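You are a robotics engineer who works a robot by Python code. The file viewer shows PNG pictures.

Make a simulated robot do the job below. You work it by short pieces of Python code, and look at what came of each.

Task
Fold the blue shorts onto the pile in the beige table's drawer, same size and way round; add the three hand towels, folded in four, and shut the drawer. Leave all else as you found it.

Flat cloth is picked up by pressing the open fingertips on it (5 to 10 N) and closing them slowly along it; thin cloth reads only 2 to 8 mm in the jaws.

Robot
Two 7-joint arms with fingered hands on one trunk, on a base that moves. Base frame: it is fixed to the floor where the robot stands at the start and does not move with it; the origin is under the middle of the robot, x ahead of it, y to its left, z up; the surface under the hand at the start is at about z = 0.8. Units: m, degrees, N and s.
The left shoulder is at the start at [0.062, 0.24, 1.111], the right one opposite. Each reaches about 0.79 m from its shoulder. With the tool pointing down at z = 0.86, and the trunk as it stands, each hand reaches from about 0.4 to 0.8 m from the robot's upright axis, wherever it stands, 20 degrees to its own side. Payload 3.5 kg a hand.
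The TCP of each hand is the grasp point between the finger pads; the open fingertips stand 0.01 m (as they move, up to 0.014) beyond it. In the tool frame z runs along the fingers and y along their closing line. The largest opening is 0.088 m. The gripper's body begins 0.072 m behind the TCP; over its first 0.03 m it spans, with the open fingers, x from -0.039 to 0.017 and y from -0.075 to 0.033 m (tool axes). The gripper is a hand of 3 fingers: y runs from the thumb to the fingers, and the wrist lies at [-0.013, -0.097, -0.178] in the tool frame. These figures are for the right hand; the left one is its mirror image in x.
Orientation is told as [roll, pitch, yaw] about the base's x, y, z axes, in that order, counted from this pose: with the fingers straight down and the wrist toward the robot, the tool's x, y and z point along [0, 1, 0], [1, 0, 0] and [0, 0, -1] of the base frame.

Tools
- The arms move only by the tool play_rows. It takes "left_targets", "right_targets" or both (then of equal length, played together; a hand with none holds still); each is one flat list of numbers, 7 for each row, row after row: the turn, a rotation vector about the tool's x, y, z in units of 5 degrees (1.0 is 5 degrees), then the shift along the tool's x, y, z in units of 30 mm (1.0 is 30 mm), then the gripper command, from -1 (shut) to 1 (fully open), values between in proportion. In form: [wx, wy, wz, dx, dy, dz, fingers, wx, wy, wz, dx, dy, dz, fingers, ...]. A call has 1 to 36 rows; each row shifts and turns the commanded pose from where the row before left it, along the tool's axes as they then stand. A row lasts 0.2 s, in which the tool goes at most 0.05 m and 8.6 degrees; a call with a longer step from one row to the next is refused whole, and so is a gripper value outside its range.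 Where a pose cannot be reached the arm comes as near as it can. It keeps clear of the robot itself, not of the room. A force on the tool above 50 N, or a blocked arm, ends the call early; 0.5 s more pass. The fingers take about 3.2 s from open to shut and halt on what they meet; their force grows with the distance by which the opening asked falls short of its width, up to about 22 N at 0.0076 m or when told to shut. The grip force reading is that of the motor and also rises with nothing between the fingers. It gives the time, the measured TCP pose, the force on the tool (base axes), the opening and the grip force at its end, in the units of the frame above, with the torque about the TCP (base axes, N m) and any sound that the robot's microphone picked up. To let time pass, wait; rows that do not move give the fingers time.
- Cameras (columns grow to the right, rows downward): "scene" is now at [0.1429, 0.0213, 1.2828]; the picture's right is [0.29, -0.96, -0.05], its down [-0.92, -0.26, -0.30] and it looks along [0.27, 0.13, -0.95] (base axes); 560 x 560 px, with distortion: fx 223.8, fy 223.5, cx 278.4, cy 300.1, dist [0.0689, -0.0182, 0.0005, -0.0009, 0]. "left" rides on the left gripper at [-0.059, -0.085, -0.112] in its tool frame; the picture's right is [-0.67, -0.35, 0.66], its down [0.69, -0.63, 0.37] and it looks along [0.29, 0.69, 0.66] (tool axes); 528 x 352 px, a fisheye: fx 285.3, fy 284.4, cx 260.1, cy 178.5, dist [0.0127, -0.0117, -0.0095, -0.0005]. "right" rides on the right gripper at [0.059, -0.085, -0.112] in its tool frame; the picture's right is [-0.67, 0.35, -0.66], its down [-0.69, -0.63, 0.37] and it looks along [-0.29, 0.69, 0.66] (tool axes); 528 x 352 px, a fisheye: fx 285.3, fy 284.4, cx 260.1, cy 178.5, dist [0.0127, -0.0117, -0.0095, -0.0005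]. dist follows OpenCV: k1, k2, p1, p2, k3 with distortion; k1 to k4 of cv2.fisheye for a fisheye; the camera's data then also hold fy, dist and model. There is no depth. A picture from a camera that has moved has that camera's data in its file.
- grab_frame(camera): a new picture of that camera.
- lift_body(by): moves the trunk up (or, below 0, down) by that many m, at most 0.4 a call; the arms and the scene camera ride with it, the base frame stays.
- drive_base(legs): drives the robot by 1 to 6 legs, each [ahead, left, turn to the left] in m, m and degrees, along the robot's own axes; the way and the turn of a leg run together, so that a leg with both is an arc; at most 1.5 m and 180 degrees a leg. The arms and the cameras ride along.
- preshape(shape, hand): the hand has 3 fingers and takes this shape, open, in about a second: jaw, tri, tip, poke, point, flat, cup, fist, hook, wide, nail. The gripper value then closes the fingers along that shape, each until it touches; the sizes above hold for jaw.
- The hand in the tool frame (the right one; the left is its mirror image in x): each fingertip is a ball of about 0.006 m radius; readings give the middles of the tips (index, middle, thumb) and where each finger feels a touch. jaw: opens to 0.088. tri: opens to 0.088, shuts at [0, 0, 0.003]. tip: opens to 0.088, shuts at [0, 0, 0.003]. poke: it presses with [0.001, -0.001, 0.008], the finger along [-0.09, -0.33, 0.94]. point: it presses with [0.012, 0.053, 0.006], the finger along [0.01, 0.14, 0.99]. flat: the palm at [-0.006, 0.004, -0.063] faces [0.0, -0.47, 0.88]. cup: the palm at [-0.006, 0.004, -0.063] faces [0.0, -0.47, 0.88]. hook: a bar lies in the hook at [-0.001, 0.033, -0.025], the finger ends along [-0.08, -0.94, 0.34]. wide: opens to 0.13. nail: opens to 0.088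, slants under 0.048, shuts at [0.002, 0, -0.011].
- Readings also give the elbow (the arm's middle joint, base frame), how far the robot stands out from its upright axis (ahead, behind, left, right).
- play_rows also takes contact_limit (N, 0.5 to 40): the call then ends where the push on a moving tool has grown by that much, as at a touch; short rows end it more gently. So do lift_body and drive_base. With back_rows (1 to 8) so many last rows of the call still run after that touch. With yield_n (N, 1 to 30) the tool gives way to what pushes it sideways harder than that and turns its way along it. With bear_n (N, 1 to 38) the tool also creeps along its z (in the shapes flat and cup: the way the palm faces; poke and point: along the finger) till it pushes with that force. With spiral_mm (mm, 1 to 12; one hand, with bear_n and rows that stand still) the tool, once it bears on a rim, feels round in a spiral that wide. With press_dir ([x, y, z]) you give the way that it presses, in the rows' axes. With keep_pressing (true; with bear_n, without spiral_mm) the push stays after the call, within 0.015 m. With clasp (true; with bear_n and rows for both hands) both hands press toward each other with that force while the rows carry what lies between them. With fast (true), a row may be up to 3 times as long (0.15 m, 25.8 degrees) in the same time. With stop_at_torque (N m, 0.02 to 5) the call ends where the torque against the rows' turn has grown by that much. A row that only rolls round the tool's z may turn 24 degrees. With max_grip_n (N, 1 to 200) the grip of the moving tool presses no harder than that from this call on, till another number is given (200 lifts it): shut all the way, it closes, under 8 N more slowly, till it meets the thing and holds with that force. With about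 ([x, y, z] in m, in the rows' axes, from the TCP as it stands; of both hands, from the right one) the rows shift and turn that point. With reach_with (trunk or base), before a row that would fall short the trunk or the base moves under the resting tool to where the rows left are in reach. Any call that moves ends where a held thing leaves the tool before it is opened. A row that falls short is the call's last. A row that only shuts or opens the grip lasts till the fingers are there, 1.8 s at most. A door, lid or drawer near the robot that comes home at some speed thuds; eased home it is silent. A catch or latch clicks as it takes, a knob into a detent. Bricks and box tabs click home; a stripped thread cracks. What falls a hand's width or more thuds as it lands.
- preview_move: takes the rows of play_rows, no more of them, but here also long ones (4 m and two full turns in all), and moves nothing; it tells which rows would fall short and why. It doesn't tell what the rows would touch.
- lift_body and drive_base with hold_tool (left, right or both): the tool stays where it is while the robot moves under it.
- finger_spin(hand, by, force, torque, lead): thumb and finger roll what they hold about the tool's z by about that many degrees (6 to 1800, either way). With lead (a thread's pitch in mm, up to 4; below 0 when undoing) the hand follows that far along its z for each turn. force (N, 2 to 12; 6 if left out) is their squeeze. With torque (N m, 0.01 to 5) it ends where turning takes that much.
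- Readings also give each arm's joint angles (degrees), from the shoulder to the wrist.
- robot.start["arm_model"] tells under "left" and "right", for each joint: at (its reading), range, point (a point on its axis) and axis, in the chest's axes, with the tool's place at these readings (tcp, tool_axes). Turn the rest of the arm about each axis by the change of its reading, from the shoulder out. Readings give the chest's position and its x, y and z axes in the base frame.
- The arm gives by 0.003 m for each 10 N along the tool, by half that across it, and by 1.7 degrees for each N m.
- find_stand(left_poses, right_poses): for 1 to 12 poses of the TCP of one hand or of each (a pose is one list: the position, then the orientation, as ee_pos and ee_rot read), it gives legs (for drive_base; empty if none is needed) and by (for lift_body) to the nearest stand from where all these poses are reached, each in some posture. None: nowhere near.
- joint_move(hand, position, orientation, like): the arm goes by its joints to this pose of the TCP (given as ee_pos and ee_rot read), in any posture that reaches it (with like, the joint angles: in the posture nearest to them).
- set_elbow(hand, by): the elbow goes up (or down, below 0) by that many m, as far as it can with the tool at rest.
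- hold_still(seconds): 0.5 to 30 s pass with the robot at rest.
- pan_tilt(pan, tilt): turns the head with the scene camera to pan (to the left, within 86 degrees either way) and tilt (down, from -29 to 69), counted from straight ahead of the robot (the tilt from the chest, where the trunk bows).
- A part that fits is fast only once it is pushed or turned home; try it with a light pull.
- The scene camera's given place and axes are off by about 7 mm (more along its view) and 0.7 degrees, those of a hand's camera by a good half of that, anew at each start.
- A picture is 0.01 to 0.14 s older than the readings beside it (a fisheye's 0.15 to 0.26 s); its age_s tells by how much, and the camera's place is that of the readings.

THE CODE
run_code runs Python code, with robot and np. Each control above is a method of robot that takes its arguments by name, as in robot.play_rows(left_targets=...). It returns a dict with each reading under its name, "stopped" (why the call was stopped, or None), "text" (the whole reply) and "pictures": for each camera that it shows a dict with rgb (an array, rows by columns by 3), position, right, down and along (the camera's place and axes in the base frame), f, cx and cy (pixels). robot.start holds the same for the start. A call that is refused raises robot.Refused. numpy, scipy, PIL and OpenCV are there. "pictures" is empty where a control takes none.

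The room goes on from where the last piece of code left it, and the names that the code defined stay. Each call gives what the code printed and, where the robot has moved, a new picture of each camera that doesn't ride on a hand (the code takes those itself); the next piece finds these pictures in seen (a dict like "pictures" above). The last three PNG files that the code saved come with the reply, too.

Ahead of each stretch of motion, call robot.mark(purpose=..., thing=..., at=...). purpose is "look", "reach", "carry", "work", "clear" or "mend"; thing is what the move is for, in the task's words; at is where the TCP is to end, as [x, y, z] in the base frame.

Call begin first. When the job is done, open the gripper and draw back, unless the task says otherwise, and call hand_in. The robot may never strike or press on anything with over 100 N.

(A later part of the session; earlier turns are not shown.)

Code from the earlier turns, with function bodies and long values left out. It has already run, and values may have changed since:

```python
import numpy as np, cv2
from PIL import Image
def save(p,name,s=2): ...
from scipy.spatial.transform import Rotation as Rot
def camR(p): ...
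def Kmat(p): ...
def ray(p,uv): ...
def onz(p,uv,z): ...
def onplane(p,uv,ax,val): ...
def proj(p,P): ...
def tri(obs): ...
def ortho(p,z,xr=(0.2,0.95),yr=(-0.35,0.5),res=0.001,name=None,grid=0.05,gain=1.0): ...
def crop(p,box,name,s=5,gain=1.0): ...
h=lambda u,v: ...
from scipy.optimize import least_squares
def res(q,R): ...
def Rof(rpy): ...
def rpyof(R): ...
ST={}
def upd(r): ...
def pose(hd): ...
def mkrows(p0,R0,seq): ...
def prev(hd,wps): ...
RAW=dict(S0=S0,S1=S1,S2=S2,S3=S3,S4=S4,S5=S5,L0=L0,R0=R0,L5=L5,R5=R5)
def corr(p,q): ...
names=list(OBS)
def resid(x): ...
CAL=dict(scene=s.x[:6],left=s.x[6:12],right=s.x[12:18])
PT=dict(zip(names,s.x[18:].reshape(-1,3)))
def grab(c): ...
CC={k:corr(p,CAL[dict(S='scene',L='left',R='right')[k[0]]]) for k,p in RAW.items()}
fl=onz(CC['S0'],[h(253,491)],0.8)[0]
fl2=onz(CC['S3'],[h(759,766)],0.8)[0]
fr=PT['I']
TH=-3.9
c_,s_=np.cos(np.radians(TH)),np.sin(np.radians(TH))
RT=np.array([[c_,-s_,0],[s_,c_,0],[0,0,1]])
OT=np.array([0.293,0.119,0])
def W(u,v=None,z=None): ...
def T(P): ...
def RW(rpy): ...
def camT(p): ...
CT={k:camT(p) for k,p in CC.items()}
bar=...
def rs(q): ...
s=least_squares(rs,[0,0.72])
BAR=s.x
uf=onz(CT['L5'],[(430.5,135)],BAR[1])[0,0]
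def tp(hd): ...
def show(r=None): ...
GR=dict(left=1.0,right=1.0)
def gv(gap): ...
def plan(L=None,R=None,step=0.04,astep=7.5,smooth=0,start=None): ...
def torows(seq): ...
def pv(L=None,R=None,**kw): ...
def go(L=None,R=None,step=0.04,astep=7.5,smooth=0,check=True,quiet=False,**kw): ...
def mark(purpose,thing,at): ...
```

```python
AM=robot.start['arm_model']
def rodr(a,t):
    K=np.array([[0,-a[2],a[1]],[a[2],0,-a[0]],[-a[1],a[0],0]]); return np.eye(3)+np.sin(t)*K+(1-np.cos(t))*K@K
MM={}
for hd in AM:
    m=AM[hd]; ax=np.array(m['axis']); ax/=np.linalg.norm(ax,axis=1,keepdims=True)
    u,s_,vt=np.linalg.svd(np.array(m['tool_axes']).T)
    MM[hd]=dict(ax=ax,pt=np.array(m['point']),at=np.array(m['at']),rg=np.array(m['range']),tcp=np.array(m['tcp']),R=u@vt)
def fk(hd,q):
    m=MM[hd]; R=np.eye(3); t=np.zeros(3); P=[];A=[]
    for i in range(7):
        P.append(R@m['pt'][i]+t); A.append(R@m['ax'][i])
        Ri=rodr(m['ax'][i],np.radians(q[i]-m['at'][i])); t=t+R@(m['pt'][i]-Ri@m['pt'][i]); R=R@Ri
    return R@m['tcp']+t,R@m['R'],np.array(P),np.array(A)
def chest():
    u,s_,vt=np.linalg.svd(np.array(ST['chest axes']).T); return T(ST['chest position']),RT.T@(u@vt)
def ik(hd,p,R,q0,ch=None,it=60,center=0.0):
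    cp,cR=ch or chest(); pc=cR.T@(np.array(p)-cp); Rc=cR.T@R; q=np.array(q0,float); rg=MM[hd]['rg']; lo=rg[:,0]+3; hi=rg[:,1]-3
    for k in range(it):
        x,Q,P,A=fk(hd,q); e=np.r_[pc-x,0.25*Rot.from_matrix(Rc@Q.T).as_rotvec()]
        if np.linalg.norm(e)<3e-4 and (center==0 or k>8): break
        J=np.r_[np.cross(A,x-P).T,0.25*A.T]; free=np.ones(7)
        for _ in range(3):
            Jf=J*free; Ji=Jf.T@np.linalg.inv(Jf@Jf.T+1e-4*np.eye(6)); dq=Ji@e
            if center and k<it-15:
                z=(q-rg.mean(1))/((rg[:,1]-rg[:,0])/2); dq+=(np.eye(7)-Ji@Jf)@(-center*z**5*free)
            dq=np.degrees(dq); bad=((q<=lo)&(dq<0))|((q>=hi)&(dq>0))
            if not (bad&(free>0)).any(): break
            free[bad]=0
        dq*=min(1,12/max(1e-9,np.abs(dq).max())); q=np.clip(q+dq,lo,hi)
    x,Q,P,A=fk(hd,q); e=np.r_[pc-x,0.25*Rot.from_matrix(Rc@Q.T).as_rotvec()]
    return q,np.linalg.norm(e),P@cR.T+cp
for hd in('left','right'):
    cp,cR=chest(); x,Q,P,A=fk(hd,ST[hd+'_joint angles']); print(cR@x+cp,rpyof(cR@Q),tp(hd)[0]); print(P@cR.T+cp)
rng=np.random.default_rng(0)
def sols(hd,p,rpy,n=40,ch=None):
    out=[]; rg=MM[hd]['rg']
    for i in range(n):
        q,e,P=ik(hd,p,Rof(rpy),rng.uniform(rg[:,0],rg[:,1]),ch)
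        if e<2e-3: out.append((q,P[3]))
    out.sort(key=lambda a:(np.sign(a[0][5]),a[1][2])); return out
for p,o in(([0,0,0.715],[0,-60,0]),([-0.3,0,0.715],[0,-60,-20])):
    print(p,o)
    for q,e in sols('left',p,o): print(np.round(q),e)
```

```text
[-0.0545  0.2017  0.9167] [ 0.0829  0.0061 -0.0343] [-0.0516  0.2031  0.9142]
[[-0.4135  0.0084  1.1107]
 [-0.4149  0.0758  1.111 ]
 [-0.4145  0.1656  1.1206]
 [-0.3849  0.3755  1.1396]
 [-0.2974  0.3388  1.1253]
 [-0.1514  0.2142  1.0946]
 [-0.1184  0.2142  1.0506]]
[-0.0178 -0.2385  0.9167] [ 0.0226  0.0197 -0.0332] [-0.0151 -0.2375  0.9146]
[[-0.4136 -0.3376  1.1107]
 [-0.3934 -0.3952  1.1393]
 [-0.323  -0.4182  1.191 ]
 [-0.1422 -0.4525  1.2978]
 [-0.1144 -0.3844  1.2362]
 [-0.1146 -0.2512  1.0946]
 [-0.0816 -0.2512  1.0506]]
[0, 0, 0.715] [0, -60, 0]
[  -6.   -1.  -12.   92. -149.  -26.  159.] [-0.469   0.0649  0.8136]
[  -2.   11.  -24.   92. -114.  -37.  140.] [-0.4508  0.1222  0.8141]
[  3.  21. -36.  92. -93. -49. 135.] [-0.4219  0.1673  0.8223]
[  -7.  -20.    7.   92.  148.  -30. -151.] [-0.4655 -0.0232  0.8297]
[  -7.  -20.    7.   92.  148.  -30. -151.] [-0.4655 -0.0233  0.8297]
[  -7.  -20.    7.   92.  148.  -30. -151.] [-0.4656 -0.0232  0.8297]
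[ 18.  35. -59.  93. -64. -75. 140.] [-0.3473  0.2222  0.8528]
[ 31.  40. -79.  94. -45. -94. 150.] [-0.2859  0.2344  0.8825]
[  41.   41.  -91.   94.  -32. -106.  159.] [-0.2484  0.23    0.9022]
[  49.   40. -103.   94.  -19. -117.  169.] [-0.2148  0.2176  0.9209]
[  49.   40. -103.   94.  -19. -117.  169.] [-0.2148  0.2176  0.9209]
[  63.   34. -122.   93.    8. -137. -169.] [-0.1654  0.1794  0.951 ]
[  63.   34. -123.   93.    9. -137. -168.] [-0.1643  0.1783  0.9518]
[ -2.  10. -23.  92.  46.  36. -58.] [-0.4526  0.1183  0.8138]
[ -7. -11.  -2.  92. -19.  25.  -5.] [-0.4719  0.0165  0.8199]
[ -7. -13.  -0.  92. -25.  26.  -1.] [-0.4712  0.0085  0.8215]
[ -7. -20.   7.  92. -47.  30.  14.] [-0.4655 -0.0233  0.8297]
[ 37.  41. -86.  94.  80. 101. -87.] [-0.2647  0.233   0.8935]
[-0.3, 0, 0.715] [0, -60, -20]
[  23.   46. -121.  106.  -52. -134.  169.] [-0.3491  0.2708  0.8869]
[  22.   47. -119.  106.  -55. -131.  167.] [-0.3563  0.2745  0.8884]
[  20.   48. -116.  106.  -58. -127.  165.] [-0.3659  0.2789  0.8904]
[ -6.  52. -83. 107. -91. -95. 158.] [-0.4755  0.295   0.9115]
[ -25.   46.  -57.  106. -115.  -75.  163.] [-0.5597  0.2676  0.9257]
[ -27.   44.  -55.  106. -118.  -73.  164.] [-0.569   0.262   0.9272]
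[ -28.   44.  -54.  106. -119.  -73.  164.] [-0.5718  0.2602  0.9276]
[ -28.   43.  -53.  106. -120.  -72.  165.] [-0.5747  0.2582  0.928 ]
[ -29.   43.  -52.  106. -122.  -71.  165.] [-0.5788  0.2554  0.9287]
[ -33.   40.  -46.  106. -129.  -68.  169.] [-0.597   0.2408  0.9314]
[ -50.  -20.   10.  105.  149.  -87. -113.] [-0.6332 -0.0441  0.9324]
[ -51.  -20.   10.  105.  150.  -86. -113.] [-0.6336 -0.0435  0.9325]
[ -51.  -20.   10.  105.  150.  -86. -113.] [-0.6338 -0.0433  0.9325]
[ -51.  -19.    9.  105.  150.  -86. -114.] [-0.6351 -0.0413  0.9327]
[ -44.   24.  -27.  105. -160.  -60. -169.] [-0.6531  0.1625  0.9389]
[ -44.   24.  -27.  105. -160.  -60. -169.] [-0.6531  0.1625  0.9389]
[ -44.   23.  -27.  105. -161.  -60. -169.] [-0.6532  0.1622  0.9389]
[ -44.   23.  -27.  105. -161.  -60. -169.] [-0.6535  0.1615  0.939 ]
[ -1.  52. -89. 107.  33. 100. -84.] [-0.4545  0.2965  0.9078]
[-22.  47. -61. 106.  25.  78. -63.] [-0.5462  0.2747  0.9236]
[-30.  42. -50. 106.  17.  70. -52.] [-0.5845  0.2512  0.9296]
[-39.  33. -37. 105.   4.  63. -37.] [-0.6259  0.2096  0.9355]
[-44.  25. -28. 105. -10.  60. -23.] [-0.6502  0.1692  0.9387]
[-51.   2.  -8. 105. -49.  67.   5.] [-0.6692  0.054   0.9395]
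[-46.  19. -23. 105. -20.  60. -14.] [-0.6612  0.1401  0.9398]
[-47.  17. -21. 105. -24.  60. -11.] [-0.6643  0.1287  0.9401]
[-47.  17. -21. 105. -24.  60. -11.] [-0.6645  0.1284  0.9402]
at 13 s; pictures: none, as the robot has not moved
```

```python
cp,cR=chest(); base=np.array([-0.4758,-0.1655,0])
def summ(p,o,n=30):
    S=sols('left',base+np.array(p),o,n); rg=MM['left']['rg']
    for sg in(-1,1):
        s=[(np.min(np.minimum(q-rg[:,0],rg[:,1]-q)),q,e) for q,e in S if np.sign(q[5])==sg and q[1]>8]
        if s:
            b=max(s,key=lambda a:a[0]); print(p,o,sg,len(s),'margin %.0f'%b[0],np.round(b[1]),np.round(b[2]-base,2),'elbow z %.2f..%.2f'%(min(a[2][2] for a in s),max(a[2][2] for a in s)))
        else: print(p,o,sg,'none')
for p,o in(([0.4,0.2,0.81],[0,0,0]),([0.7,0.2,0.81],[0,0,0]),([0.45,0.0,0.81],[0,0,0]),([0.5,0.2,0.81],[0,0,-90]),([0.5,0.1,0.81],[0,-30,-45]),([0.75,0.2,1.15],[0,-45,0]),([0.75,0.2,1.18],[0,0,0]),([0.35,0.15,0.72],[0,0,0]),([0.35,0.15,0.72],[0,0,-90])): summ(p,o)
```

```text
[0.4, 0.2, 0.81] [0, 0, 0] -1 6 margin 7 [  10.   17.  -12.  137.   45. -121.   63.] [0.1  0.32 0.82] elbow z 0.82..1.21
[0.4, 0.2, 0.81] [0, 0, 0] 1 4 margin 7 [ 10.  15. -11. 137. 142. 121. 159.] [0.09 0.31 0.82] elbow z 0.82..0.88
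[0.7, 0.2, 0.81] [0, 0, 0] -1 5 margin 50 [ 61.  27. -27.  60.  49. -76.  48.] [0.33 0.31 0.97] elbow z 0.95..1.17
[0.7, 0.2, 0.81] [0, 0, 0] 1 6 margin 32 [  86.   43.  -89.   61. -128.   49. -140.] [0.37 0.34 1.09] elbow z 0.94..1.15
[0.45, 0.0, 0.81] [0, 0, 0] -1 4 margin 32 [  63.   27.  -66.  112.   63. -121.  126.] [0.33 0.3  0.96] elbow z 0.96..1.23
[0.45, 0.0, 0.81] [0, 0, 0] 1 6 margin 17 [  51.   19.  -54.  112.  145.  127. -155.] [0.29 0.28 0.9 ] elbow z 0.90..1.25
[0.5, 0.2, 0.81] [0, 0, -90] -1 5 margin 44 [ 48.  52. -35.  90. 120. -88. -33.] [0.26 0.44 0.98] elbow z 0.98..1.21
[0.5, 0.2, 0.81] [0, 0, -90] 1 6 margin 53 [ 63.  63. -63.  91. -86.  67.  99.] [0.28 0.46 1.05] elbow z 0.87..1.21
[0.5, 0.1, 0.81] [0, -30, -45] -1 3 margin 31 [ 22.  37. -25. 113.  57. -43.   4.] [0.16 0.4  0.87] elbow z 0.87..1.08
[0.5, 0.1, 0.81] [0, -30, -45] 1 9 margin 30 [  87.   61. -115.  114.  125.   40.  -57.] [0.32 0.43 1.12] elbow z 0.84..1.18
[0.75, 0.2, 1.15] [0, -45, 0] -1 6 margin 62 [ 76.  43. -28.  82.  34. -67.  62.] [0.35 0.36 1.07] elbow z 1.01..1.14
[0.75, 0.2, 1.15] [0, -45, 0] 1 2 margin 6 [ 72.  11.  12.  82. 158.  71. 165.] [0.36 0.23 1.  ] elbow z 1.00..1.00
[0.75, 0.2, 1.18] [0, 0, 0] -1 none
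[0.75, 0.2, 1.18] [0, 0, 0] 1 none
[0.35, 0.15, 0.72] [0, 0, 0] -1 1 margin 10 [  84.   46. -123.  132.   39.  -95.  162.] [0.35 0.37 1.07] elbow z 1.07..1.07
[0.35, 0.15, 0.72] [0, 0, 0] 1 3 margin 12 [  12.   37.  -44.  132.  144.  101. -153.] [0.1  0.4  0.86] elbow z 0.86..1.07
[0.35, 0.15, 0.72] [0, 0, -90] -1 7 margin 29 [  10.   18.   -9.  115.   93. -117.  -23.] [0.1  0.33 0.82] elbow z 0.82..1.14
[0.35, 0.15, 0.72] [0, 0, -90] 1 6 margin 28 [  24.   50.  -38.  116. -128.   74.  113.] [0.16 0.45 0.92] elbow z 0.83..1.13
at 13 s; pictures: none, as the robot has not moved
```

```python
q=np.array(ST['right_joint angles']); 
for sg in(1,-1):
    qq=q.copy(); qq[5]*=sg; x,Q,P,A=fk('left',qq); print(sg,x,rpyof(Q),fk('right',q)[0])
for pit in(-50,-58):
  for yaw in (0,-15,-30):
   for y2 in (0,-20):
    o=[0,pit,yaw]
    print(pit,yaw,y2,pv(L=[([-0.075,0.15,0.80],[0,-5,yaw/2],gv(0.04)),([-0.06,0.02,0.735],o,None),([0.004,0.0,0.713],o,None),([-0.33,0.0,0.713],[0,pit,yaw+y2],None)],smooth=1)[:230])
```

```text
1 [ 0.4608  0.0725 -0.1186] [  0.0507 -10.3385   0.024 ] [ 0.4608 -0.0749 -0.119 ]
-1 [ 0.1787  0.0172 -0.0733] [ -32.0193  -15.7648 -117.9049] [ 0.4608 -0.0749 -0.119 ]
-50 0 0 21 rows; left hand would fall short: row 17, 18, 19, 20, 21 (row 17: the arm would meet the robot's body; short by 0.031 m and 0.0 degrees; no clear posture reaches the last pose from here; it does with the base -0.071 m ahead and
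-50 0 -20 21 rows; left hand would fall short: row 17, 18, 19, 20, 21 (row 17: the arm would meet the robot's body; short by 0.034 m and 2.0 degrees; the last pose is in reach with the trunk moved by -0.1 m; with reach_with the robot looks 
-50 -15 0 22 rows; left hand would fall short: row 21, 22 (row 21: the arm would meet the robot's body; short by 0.028 m and 0.0 degrees; no clear posture reaches the last pose from here; it does with the base -0.1 m ahead and 0.0 to the le
-50 -15 -20 22 rows; every row is in reach
-50 -30 0 22 rows; every row is in reach
-50 -30 -20 22 rows; every row is in reach
-58 0 0 23 rows; left hand would fall short: row 17, 18, 19, 20, 21, 22, 23 (row 17: the arm would meet the robot's body; short by 0.034 m and 0.0 degrees; no clear posture reaches the last pose from here; it does with the base 0.0 m ahea
-58 0 -20 23 rows; left hand would fall short: row 18, 19, 20, 21, 22, 23 (row 18: the arm would meet the robot's body; short by 0.014 m and 1.0 degrees; the last pose is in reach with the trunk moved by -0.1 m; with reach_with the robot lo
-58 -15 0 23 rows; left hand would fall short: row 18, 19, 20, 21, 22, 23 (row 18: the arm would meet the robot's body; short by 0.012 m and 0.0 degrees; no clear posture reaches the last pose from here; it does with the base -0.071 m ahead
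-58 -15 -20 23 rows; left hand would fall short: row 18, 19, 20, 21, 22, 23 (row 18: the arm would meet the robot's body; short by 0.014 m and 1.0 degrees; another posture of the arm reaches the last pose; with reach_with the robot looks for 
-58 -30 0 23 rows; every row is in reach
-58 -30 -20 23 rows; every row is in reach
at 13 s; pictures: scene
```

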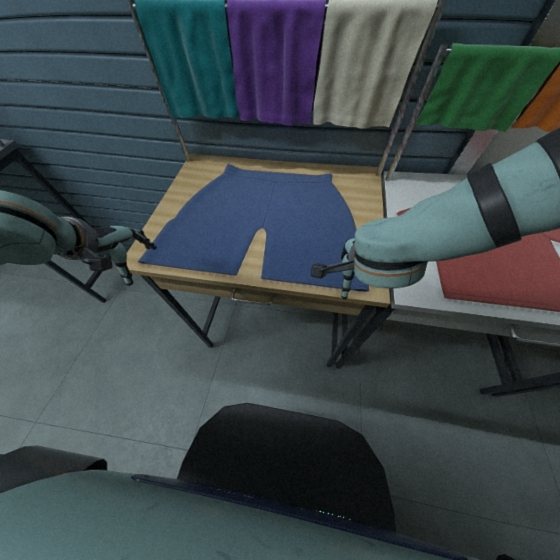

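```python
def Rh(p,a):
    y=np.array([np.cos(np.radians(p)),0,np.sin(np.radians(p))]); z0=np.array([y[2],0,-y[0]])
    z=z0*np.cos(np.radians(a))+np.array([0,-1,0])*np.sin(np.radians(a)); return np.stack([np.cross(y,z),y,z],1)
for p,a in((58,25),(58,30),(55,30)):
    o=Rh(p,a); print(p,a,rpyof(o),pv(L=[([-0.075,0.15,0.80],[0,-5,-15],gv(0.04)),([-0.045,0.035,0.735],o,None),([0.003,0.01,0.713],o,None),([-0.34,0.01,0.713],o,None)],smooth=1)[:230])
```

```text
58 25 [-25. -58.   0.] 23 rows; left hand would fall short: row 18, 19, 20, 21, 22, 23 (row 18: the arm would meet the robot's body; short by 0.017 m and 0.0 degrees; the last pose is in reach with the trunk moved by -0.1 m; with reach_with the robot lo
58 30 [-30. -58.   0.] 23 rows; left hand would fall short: row 22, 23 (row 22: the arm would meet the robot's body; short by 0.017 m and 0.0 degrees; the last pose is in reach with the trunk moved by -0.1 m; with reach_with the robot looks for a place 
55 30 [-30. -55.  -0.] 23 rows; left hand would fall short: row 22, 23 (row 22: the arm would meet the robot's body; short by 0.018 m and 0.0 degrees; the last pose is in reach with the trunk moved by -0.1 m; with reach_with the robot looks for a place
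at 13 s; pictures: scene
```

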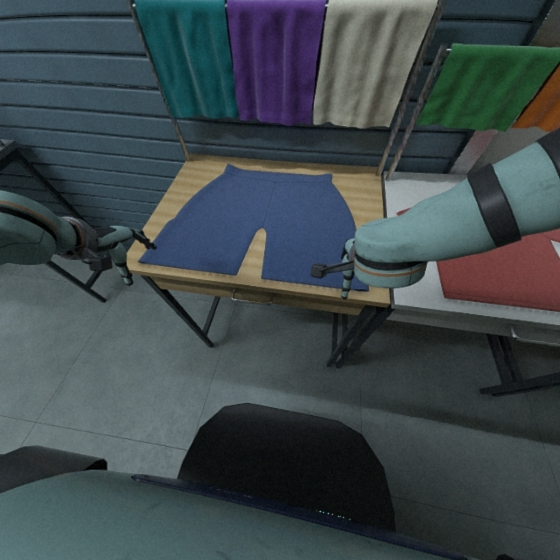

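```python
OH=[-12,-58,-22]
t=pv(L=[([-0.075,0.15,0.80],[0,-5,-15],gv(0.04)),([-0.045,0.035,0.738],OH,None),([0.003,0.01,0.713],OH,None),([-0.34,0.01,0.713],OH,None)],smooth=1); print(t)
if 'short' in t: OH=[0,-58,-30]
print(OH,Rof(OH).T@np.array([0,1,0]))
mark('reach',"the beige table's drawer handle",[0.003,0.01,0.713])
r=go(L=[([-0.085,0.15,0.80],[0,-5,-15],gv(0.04)),([-0.045,0.035,0.738],OH,None)],smooth=1)
def G(c): return camT(grab(c))
def overlay(p,pts,name,s=2,gain=1.0,lines=()):
    im=np.clip(p['rgb']*float(gain),0,255).astype(np.uint8); im=cv2.resize(im,None,fx=s,fy=s,interpolation=cv2.INTER_CUBIC)
    for uv in (proj(p,pts) if len(pts) else []): cv2.circle(im,tuple(int(round(x)) for x in (uv+0.5)*s-0.5),3,(255,0,0),-1)
    for a,b in lines:
        uv=(proj(p,np.linspace(a,b,20))+0.5)*s-0.5
        if uv.min()>-5000: cv2.polylines(im,[np.round(uv).astype(np.int32)],False,(255,255,0),1)
    Image.fromarray(im).save(name)
l=G('left'); overlay(l,[[BAR[0],v,BAR[1]] for v in(-0.04,-0.02,0,0.02,0.04)],'l.png')
```

```text
23 rows; every row is in reach
[-12, -58, -22] [ 0.8409 -0.1985 -0.5035]
t 16.4 stopped: None
left [-0.046   0.0354  0.7397] [-11.5 -57.7 -22.6] F [ 0.3 -1.9 -0.9] gap 0.0403 gf 0.0 elb [-0.459  0.247  0.865] [-5.3, 36.5, -21.8, 100.4, -0.1, 28.9, 18.0]
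right [-0.0149 -0.2377  0.9145] [-0.1  0.2 -0.1] F [-2.7  0.4  1. ] gap 0.0877 gf 0.0 elb [-0.142 -0.452  1.298] [131.8, 43.9, -123.5, 126.3, -140.1, 63.8, -74.6]
base [-0.4756 -0.1655] -0.1 chest [-0.4494 -0.1636  1.1165] [-0.195, 0.259] [0.52, 0.23, 0.49, 0.36]
  > left joints allow a turn about the tool's z of: [190.0, -60.0]
at 16 s; pictures: scene, l.png
```

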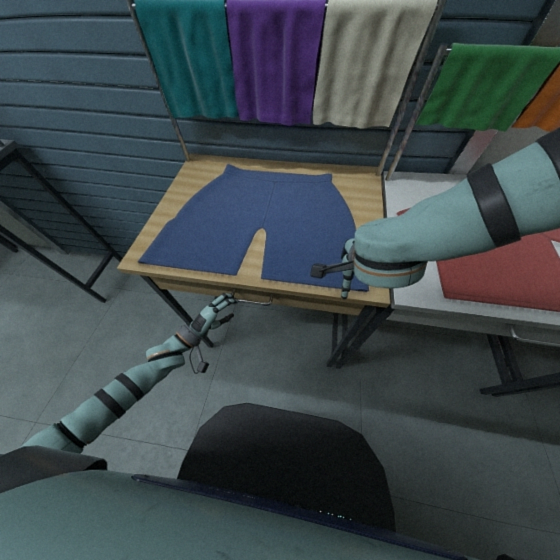

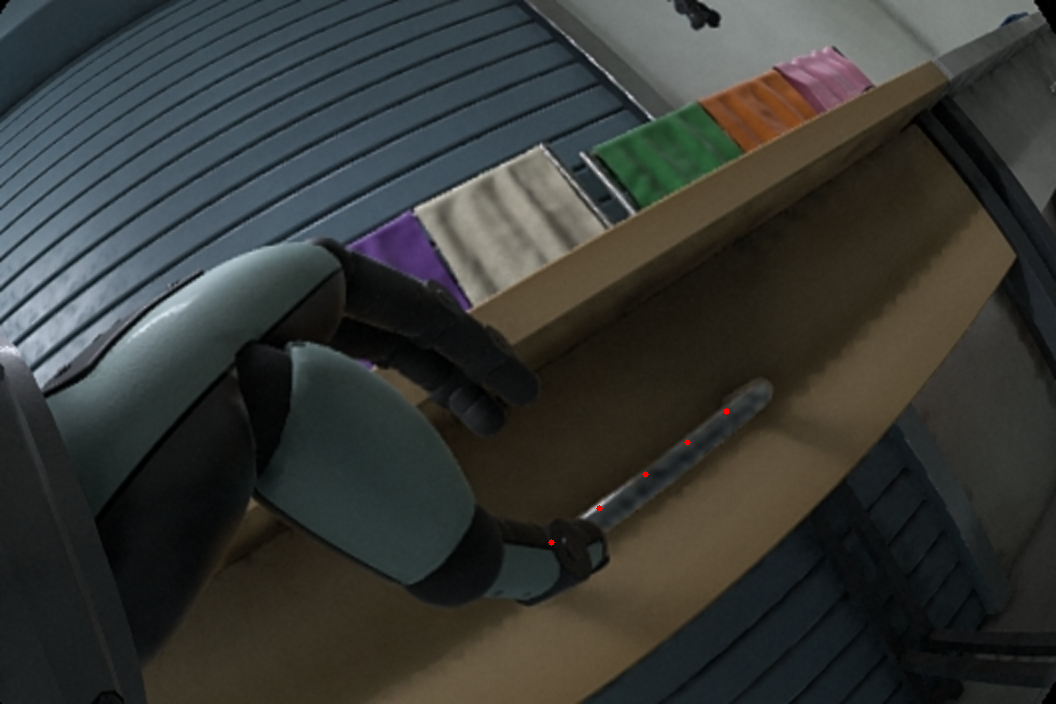

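```python
r=go(L=[([0.002,0.008,0.711],OH,None,4),(None,None,-1,1),(None,None,-1,2)])
l=G('left'); overlay(l,[],'l.png'); print(ST['left_fingertips'])
```

```text
t 20.3 stopped: None
left [0.004  0.0074 0.7084] [-12.3 -58.3 -21.3] F [ 5.  -1.8 -2.5] gap 0.0022 gf 22.2 elb [-0.408  0.213  0.841] [4.7, 29.6, -24.8, 86.9, -1.7, 31.7, 16.0]
right [-0.0141 -0.2375  0.9142] [-0.1  0.2 -0.1] F [-3.8  0.1  1.1] gap 0.0877 gf 0.0 elb [-0.142 -0.452  1.298] [132.0, 43.9, -123.5, 126.5, -140.1, 64.0, -74.5]
base [-0.4756 -0.1655] -0.1 chest [-0.4474 -0.1633  1.1163] [-0.195, 0.259] [0.53, 0.23, 0.45, 0.36]
  > left_mean force: [4.2, -2.14, -1.29]
  > left_touch: [[-0.0068, 0.0044, -0.0012], -, [-0.001, -0.0059, -0.0062]]
  > right_mean force: [-3.72, 0.34, 1.04]
  > left joints allow a turn about the tool's z of: [200.0, -60.0]
[[-0.0067, 0.006, 0.0026], [0.0094, -0.0009, -0.0001], [-0.0011, -0.0045, 0.0008]]
at 20 s; pictures: scene, l.png
```

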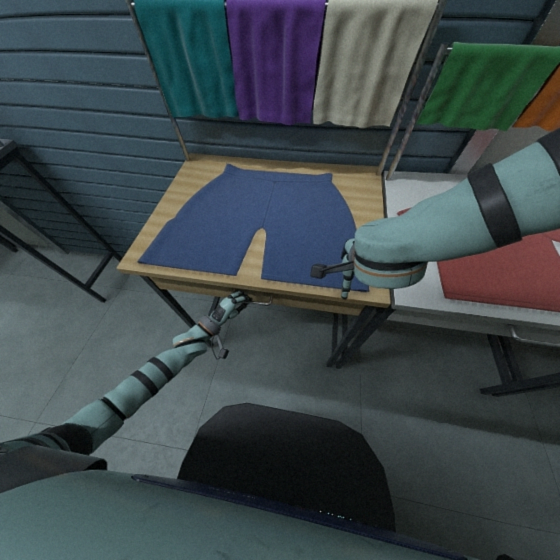

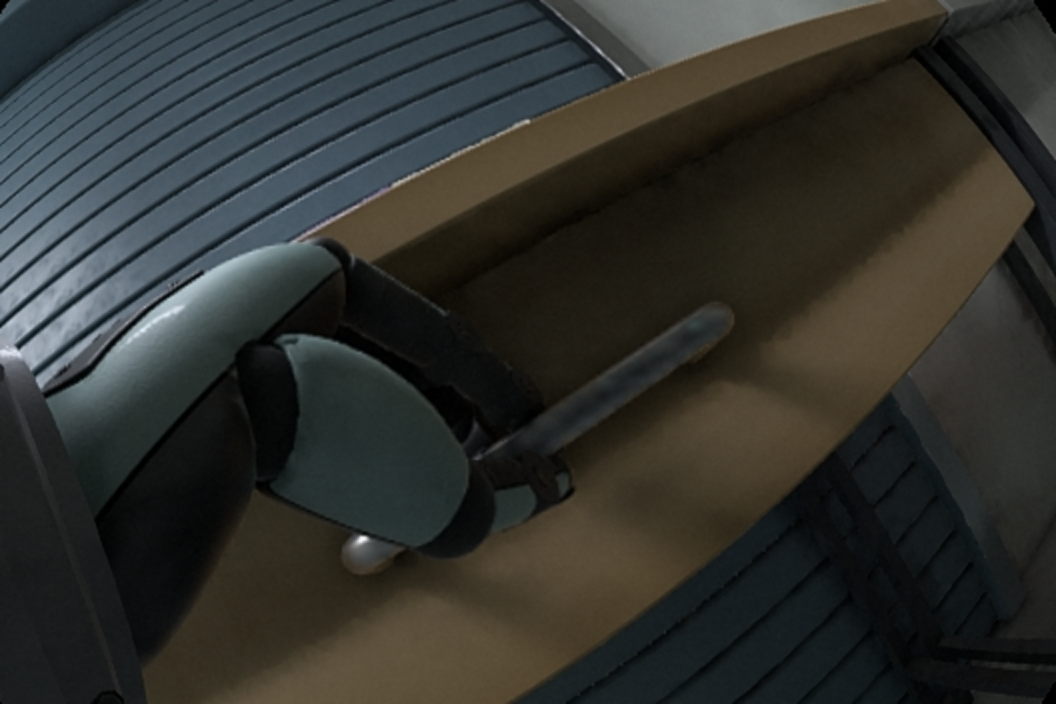

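```python
mark('work',"the beige table's drawer",[-0.2,0.008,0.711])
p,Q=tp('left')
r=go(L=[(p+[-0.02,0,0.001],None,-1,3),(p+[-0.18,0,0.002],None,-1,7),(p+[-0.205,0,0.002],None,-1,3)])
s=G('scene'); overlay(s,[],'s.png',gain=1.3); D1=s
```

```text
t 23.3 stopped: None
left [-0.2008  0.0066  0.7092] [-12.1 -58.3 -21.5] F [ 7.7 -6.6 -5.3] gap 0.0011 gf 22.4 elb [-0.575  0.216  0.895] [-27.3, 31.6, -25.1, 105.2, -9.0, 45.1, 2.3]
right [-0.0145 -0.2381  0.9143] [-0.   0.2 -0.1] F [-3.8 -1.3  0.7] gap 0.0877 gf 0.0 elb [-0.142 -0.452  1.298] [131.9, 43.9, -123.5, 126.4, -140.1, 63.9, -74.6]
base [-0.4756 -0.1655] -0.1 chest [-0.4487 -0.1641  1.1164] [-0.195, 0.259] [0.53, 0.23, 0.45, 0.36]
  > left_touch: [[-0.0065, 0.0043, -0.001], -, [-0.0018, -0.0051, -0.0055]]
  > left joints allow a turn about the tool's z of: [120.0, -70.0]
at 23 s; pictures: scene, s.png
```

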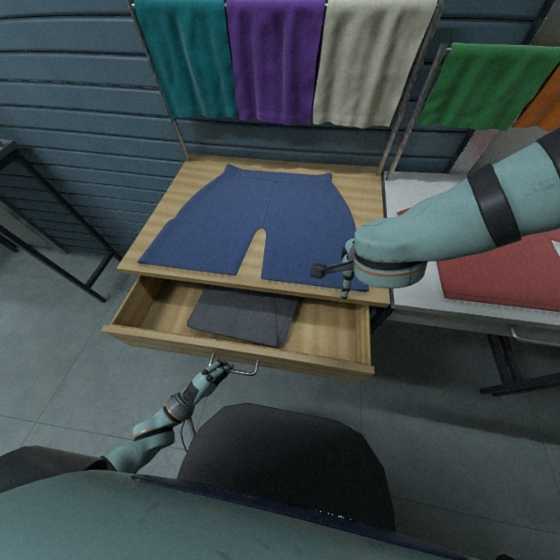

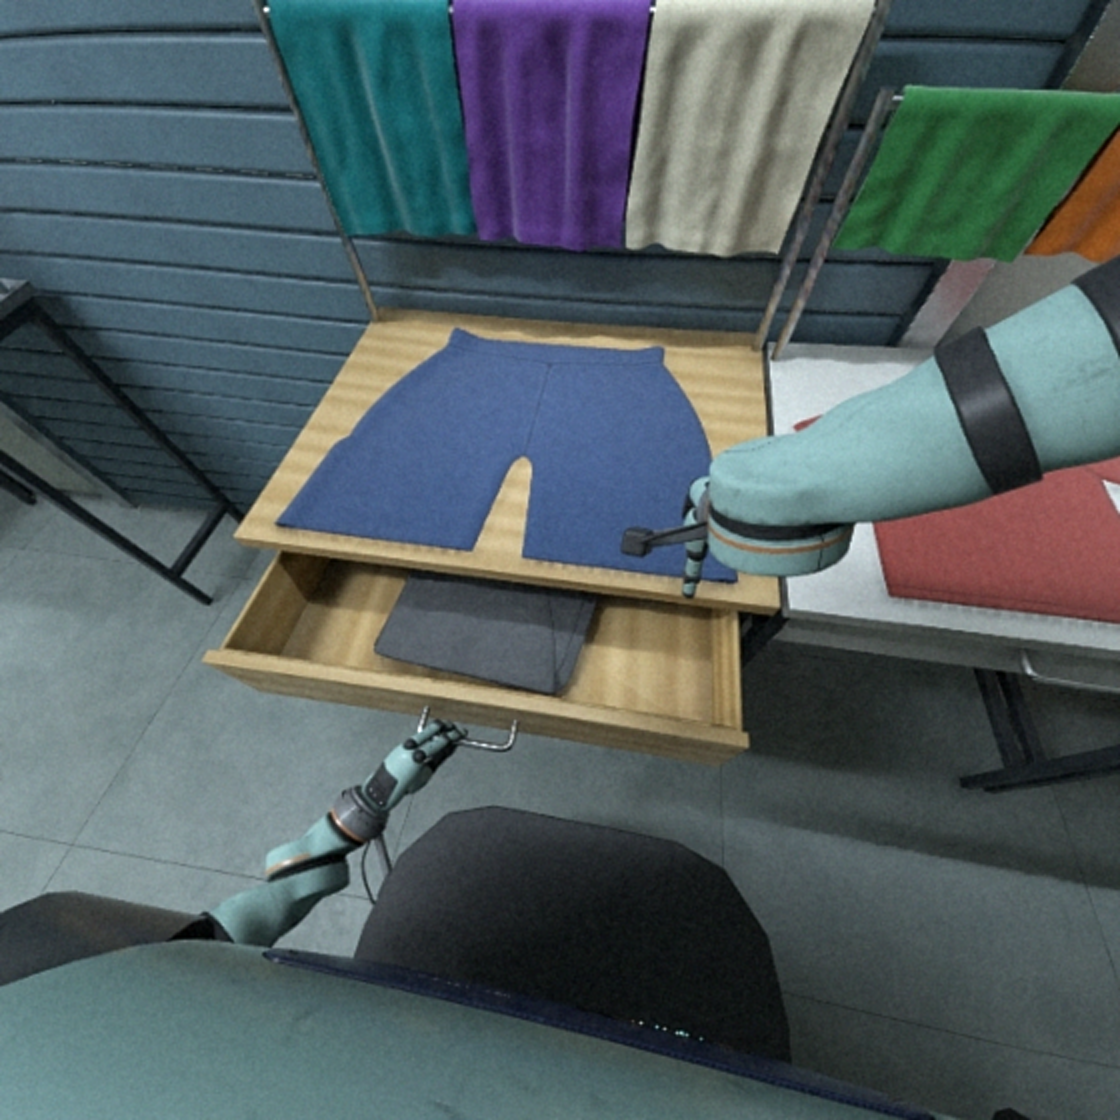

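```python
p,Q=tp('left')
print(pv(L=[([-0.34,p[1],p[2]],None,-1)],step=0.015))
mark('work',"the beige table's drawer",[-0.32,0.008,0.711])
r=go(L=[([-0.32,p[1],p[2]],None,-1)],step=0.015,contact_limit=14)
s=G('scene'); overlay(s,[],'s.png',gain=1.3); D2=s; D2u=tp('left')[0][0]-0.004
ortho(s,0.69,xr=(-0.4,0.15),yr=(-0.4,0.4),res=0.0007,name='o.png',gain=1.6);
```

```text
10 rows; left hand would fall short: row 9, 10 (row 9: the arm would meet the robot's body; short by 0.011 m and 0.0 degrees; another posture of the arm reaches the last pose; with reach_with the robot looks for a place from which the rows are in reach)
Traceback (most recent call last):
  File "code26", line 5, in <module>
    r=go(L=[([-0.32,p[1],p[2]],None,-1)],step=0.015,contact_limit=14)
  File "code18", line 55, in go
    if 'fall short' in t: raise RuntimeError(t)
                          ^^^^^^^^^^^^^^^^^^^^^
RuntimeError: 8 rows; left hand would fall short: row 8 (row 8: the arm would meet the robot's body; short by 0.006 m and 0.0 degrees; another posture of the arm reaches the last pose; with reach_with the robot looks for a place from which the rows are in reach)
at 23 s; pictures: scene
```

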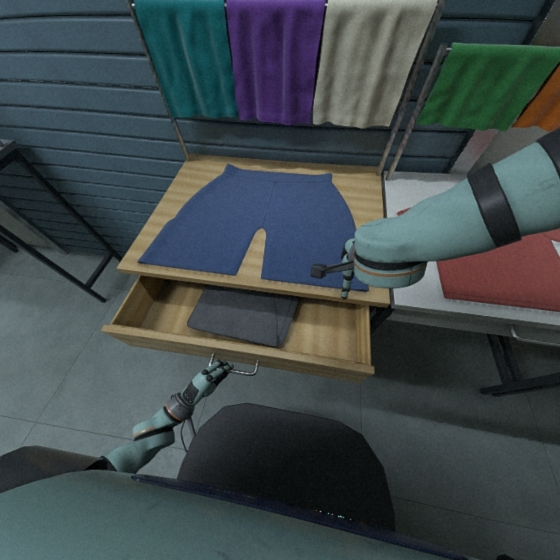

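```python
for o in ([-12,-58,-28],[-10,-56,-32],[-8,-55,-38]):
    t=pv(L=[([-0.27,p[1],p[2]],o,-1),([-0.35,p[1],p[2]],o,-1)],step=0.015); print(o,t)
    if 'short' not in t: break
if 'short' not in t:
    OH2=o
    r=go(L=[([-0.27,p[1],p[2]],o,-1),([-0.32,p[1],p[2]],o,-1)],step=0.015,contact_limit=14)
    s=G('scene'); overlay(s,[],'s.png',gain=1.3); D2=s; D2u=tp('left')[0][0]-0.004
    ortho(s,0.69,xr=(-0.4,0.15),yr=(-0.4,0.4),res=0.0007,name='o.png',gain=1.6);
```

```text
[-12, -58, -28] 11 rows; every row is in reach
t 29.4 stopped: stopped in row 9 (right hand): the arm was blocked; the commanded pose is now the measured one
left [-0.3161  0.0053  0.7071] [-12.5 -58.1 -27.5] F [ 2.7 -0.6 -0.2] gap 0.0015 gf 22.2 elb [-0.654  0.152  0.936] [-44.8, 20.1, -12.5, 103.3, -46.8, 68.0, 15.2]
right [-0.0145 -0.2388  0.9143] [-0.   0.2 -0.1] F [-4.1 -0.9  0.4] gap 0.0877 gf 0.0 elb [-0.142 -0.452  1.298] [131.9, 43.9, -123.5, 126.2, -139.9, 63.9, -74.7]
base [-0.4756 -0.1656] -0.1 chest [-0.4493 -0.1652  1.1159] [-0.195, 0.26] [0.53, 0.25, 0.37, 0.36]
  > left_touch: [[-0.0067, 0.0042, -0.0018], -, [-0.0009, -0.0051, -0.0065]]
  > left joints allow a turn about the tool's z of: [80.0, -80.0]
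  > the trunk leant on something, up to 61 N
  > hardest press of base, trunk or arm so far: 59 N
  > stops so far: 1
  > stopped in row 9 (right hand): the arm was blocked; the commanded pose is now the measured one
at 29 s; hardest press of base, trunk or arm so far: 59 N; pictures: scene, s.png, o.png
```

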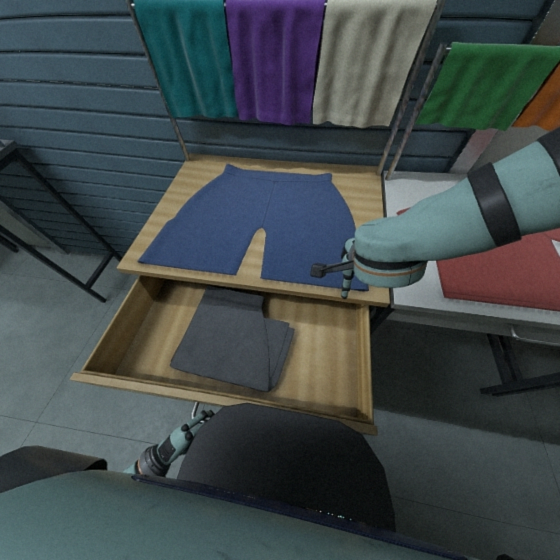

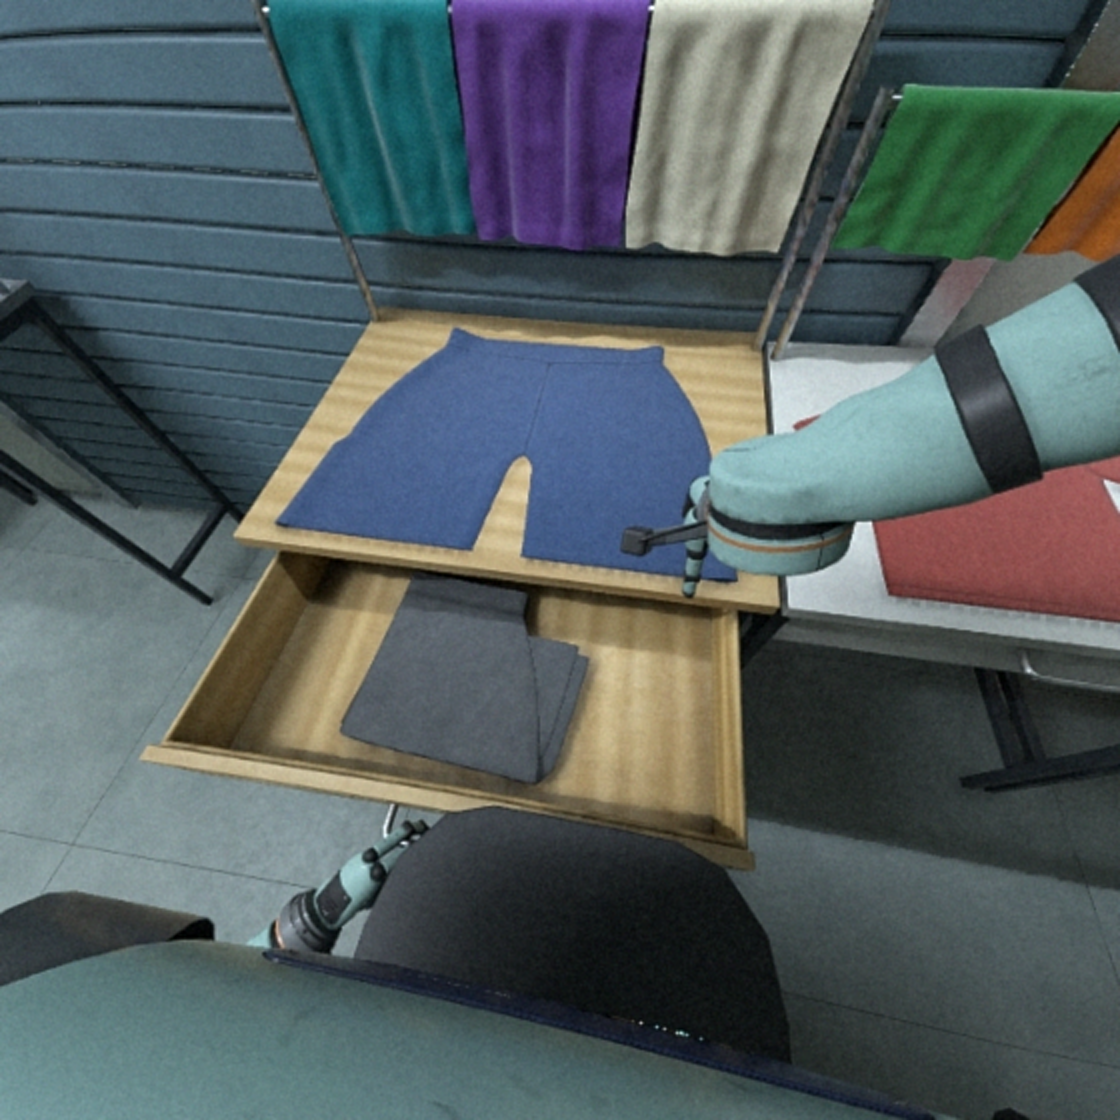

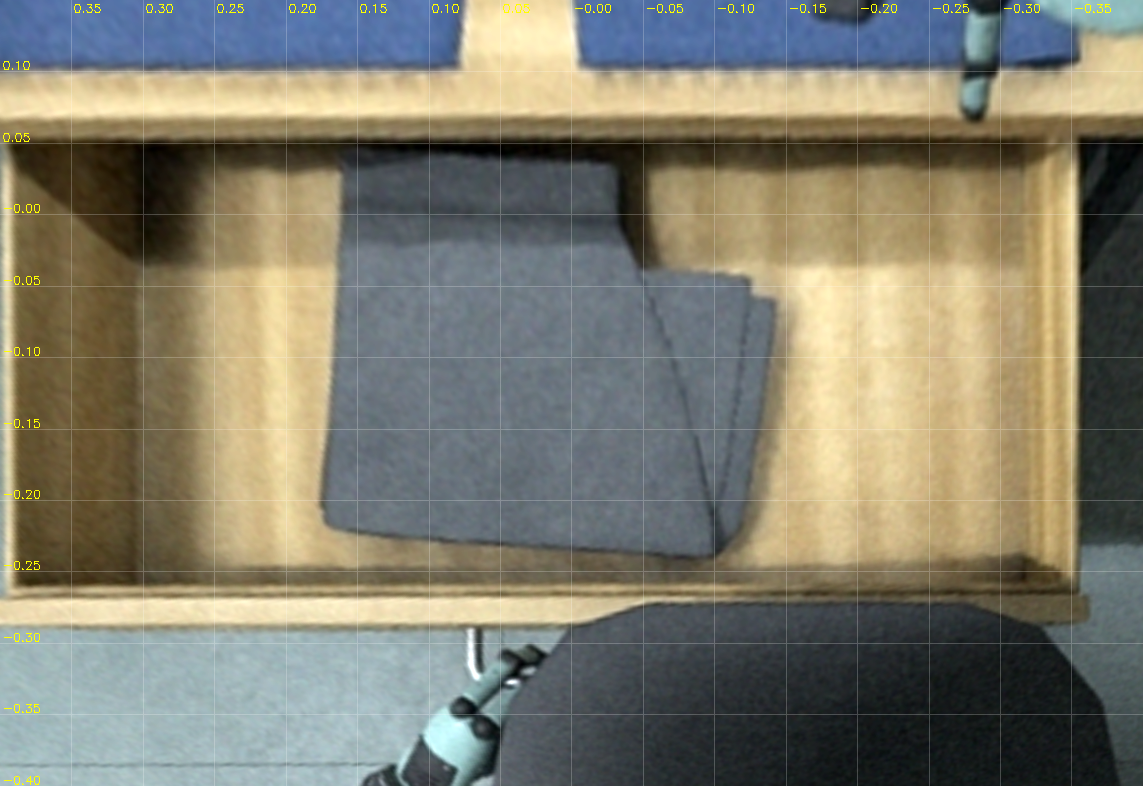

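```python
p,Q=tp('left')
mark('mend',"the beige table's drawer, off the trunk",p+[0.025,0,0])
r=go(L=[(p+[0.025,0,0.002],None,-1,3)])
def GA(c,n=6):
    ps=[G(c) for _ in range(n)]; o=dict(ps[-1]); o['rgb']=np.mean([q['rgb'] for q in ps],0).round().astype(np.uint8); return o
D3=GA('scene'); D3u=tp('left')[0][0]-0.004
crop(D3,(160,270,310,400),'c.png',s=7,gain=2.2)
D3r=GA('right'); overlay(D3r,[],'r.png',gain=1.6)
ortho(D3,0.69,xr=(-0.3,0.1),yr=(-0.2,0.25),res=0.0005,name='o.png',gain=2.2);
```

```text
t 30.5 stopped: None
left [-0.2943  0.0061  0.7074] [-12.6 -58.1 -27.5] F [-7.2 -4.6 -8.6] gap 0.0019 gf 22.2 elb [-0.644  0.156  0.925] [-42.2, 20.2, -12.4, 104.2, -46.2, 64.2, 18.6]
right [-0.0148 -0.2372  0.9142] [-0.1  0.2 -0.1] F [-2.  -1.3  1.3] gap 0.0877 gf 0.1 elb [-0.142 -0.452  1.297] [131.8, 43.8, -123.5, 126.0, -139.9, 63.7, -74.8]
base [-0.4756 -0.1654] -0.1 chest [-0.4506 -0.1634  1.116 ] [-0.195, 0.26] [0.52, 0.24, 0.38, 0.36]
  > left_touch: [-, -, [-0.0022, -0.0052, -0.0052]]
  > left joints allow a turn about the tool's z of: [160.0, -110.0]
  > the trunk leant on something, up to 48 N
  > hardest press of base, trunk or arm so far: 59 N
  > stops so far: 1
at 31 s; hardest press of base, trunk or arm so far: 59 N; pictures: scene, c.png, r.png, o.png
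```

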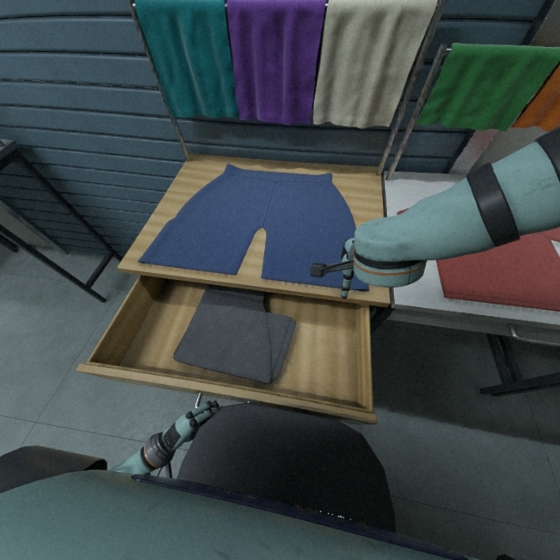

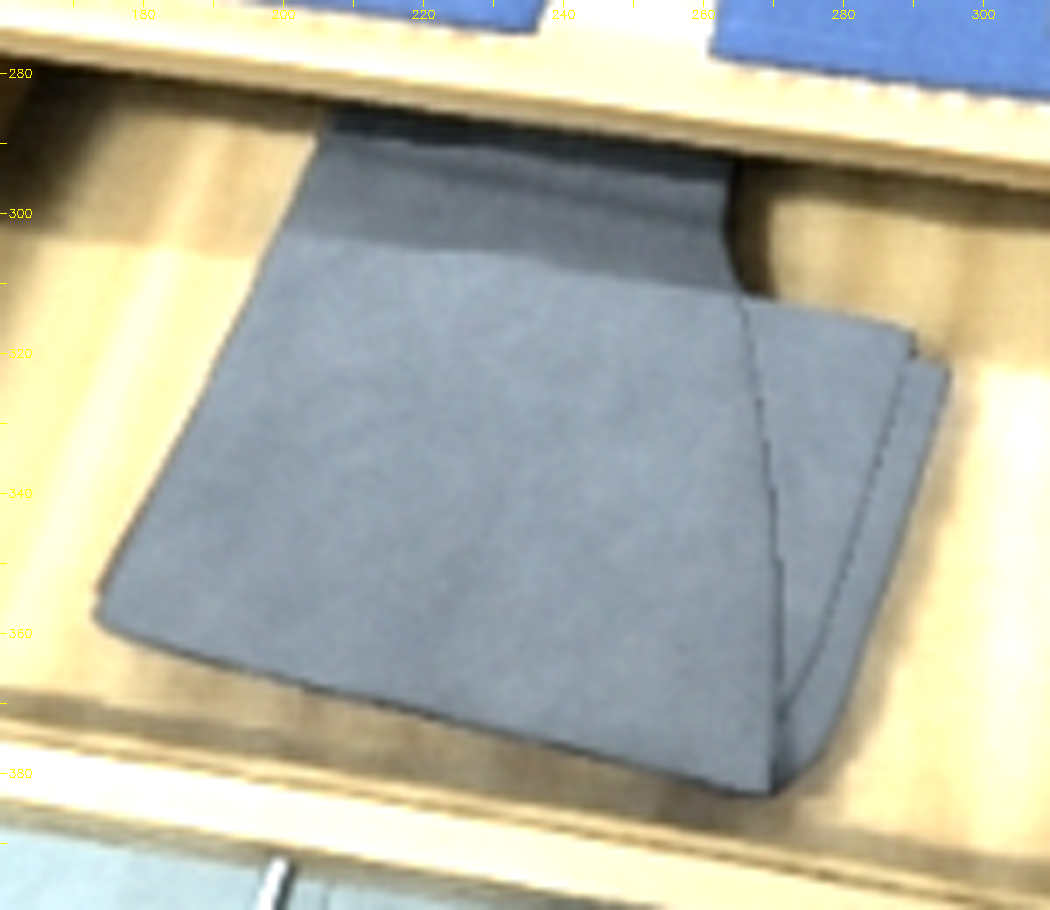

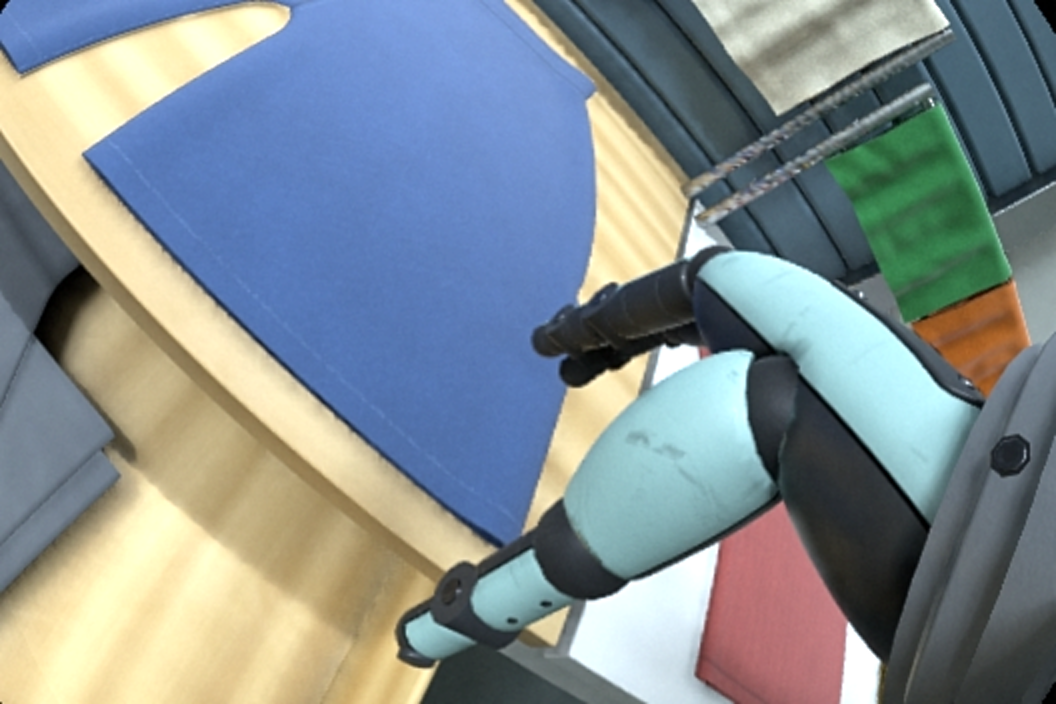

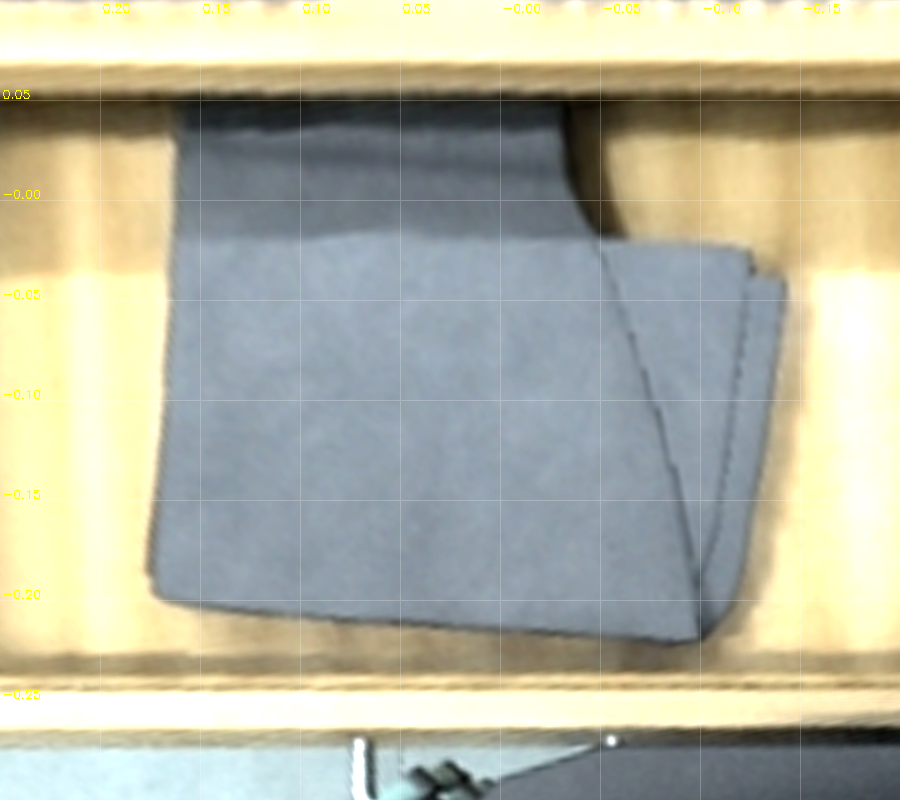

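```python
print('top hem corner',tri([(D3,(290.3,317.3)),(D3r,h(115,437))]))
print('low hem corner',tri([(D3,(295.3,322.3)),(D3r,h(120,476))]))
print('cross',tri([(D3,(265.5,311.5)),(D3r,h(33,332))]))
print('waist notch',tri([(D3,(263,303)),(D3r,h(55,288))]))
print(D3u,D2u)
crop(D3r,(0,70,240,352),'c.png',s=4,gain=1.6)
crop(D2,(60,260,390,440),'c2.png',s=4,gain=1.8)
crop(D2,(180,270,300,340),'c3.png',s=9,gain=3)
```

```text
top hem corner (array([-0.0228, -0.1262,  0.6823]), [0.001, 0.001])
low hem corner (array([-0.0388, -0.1437,  0.6868]), [0.0012, 0.0012])
cross (array([-0.0196, -0.048 ,  0.6926]), [0.0004, 0.0004])
waist notch (array([ 0.0115, -0.0333,  0.6869]), [0.0003, 0.0003])
-0.2982962296409624 -0.3200933576230443
at 31 s; hardest press of base, trunk or arm so far: 59 N; pictures: c.png, c2.png, c3.png
```

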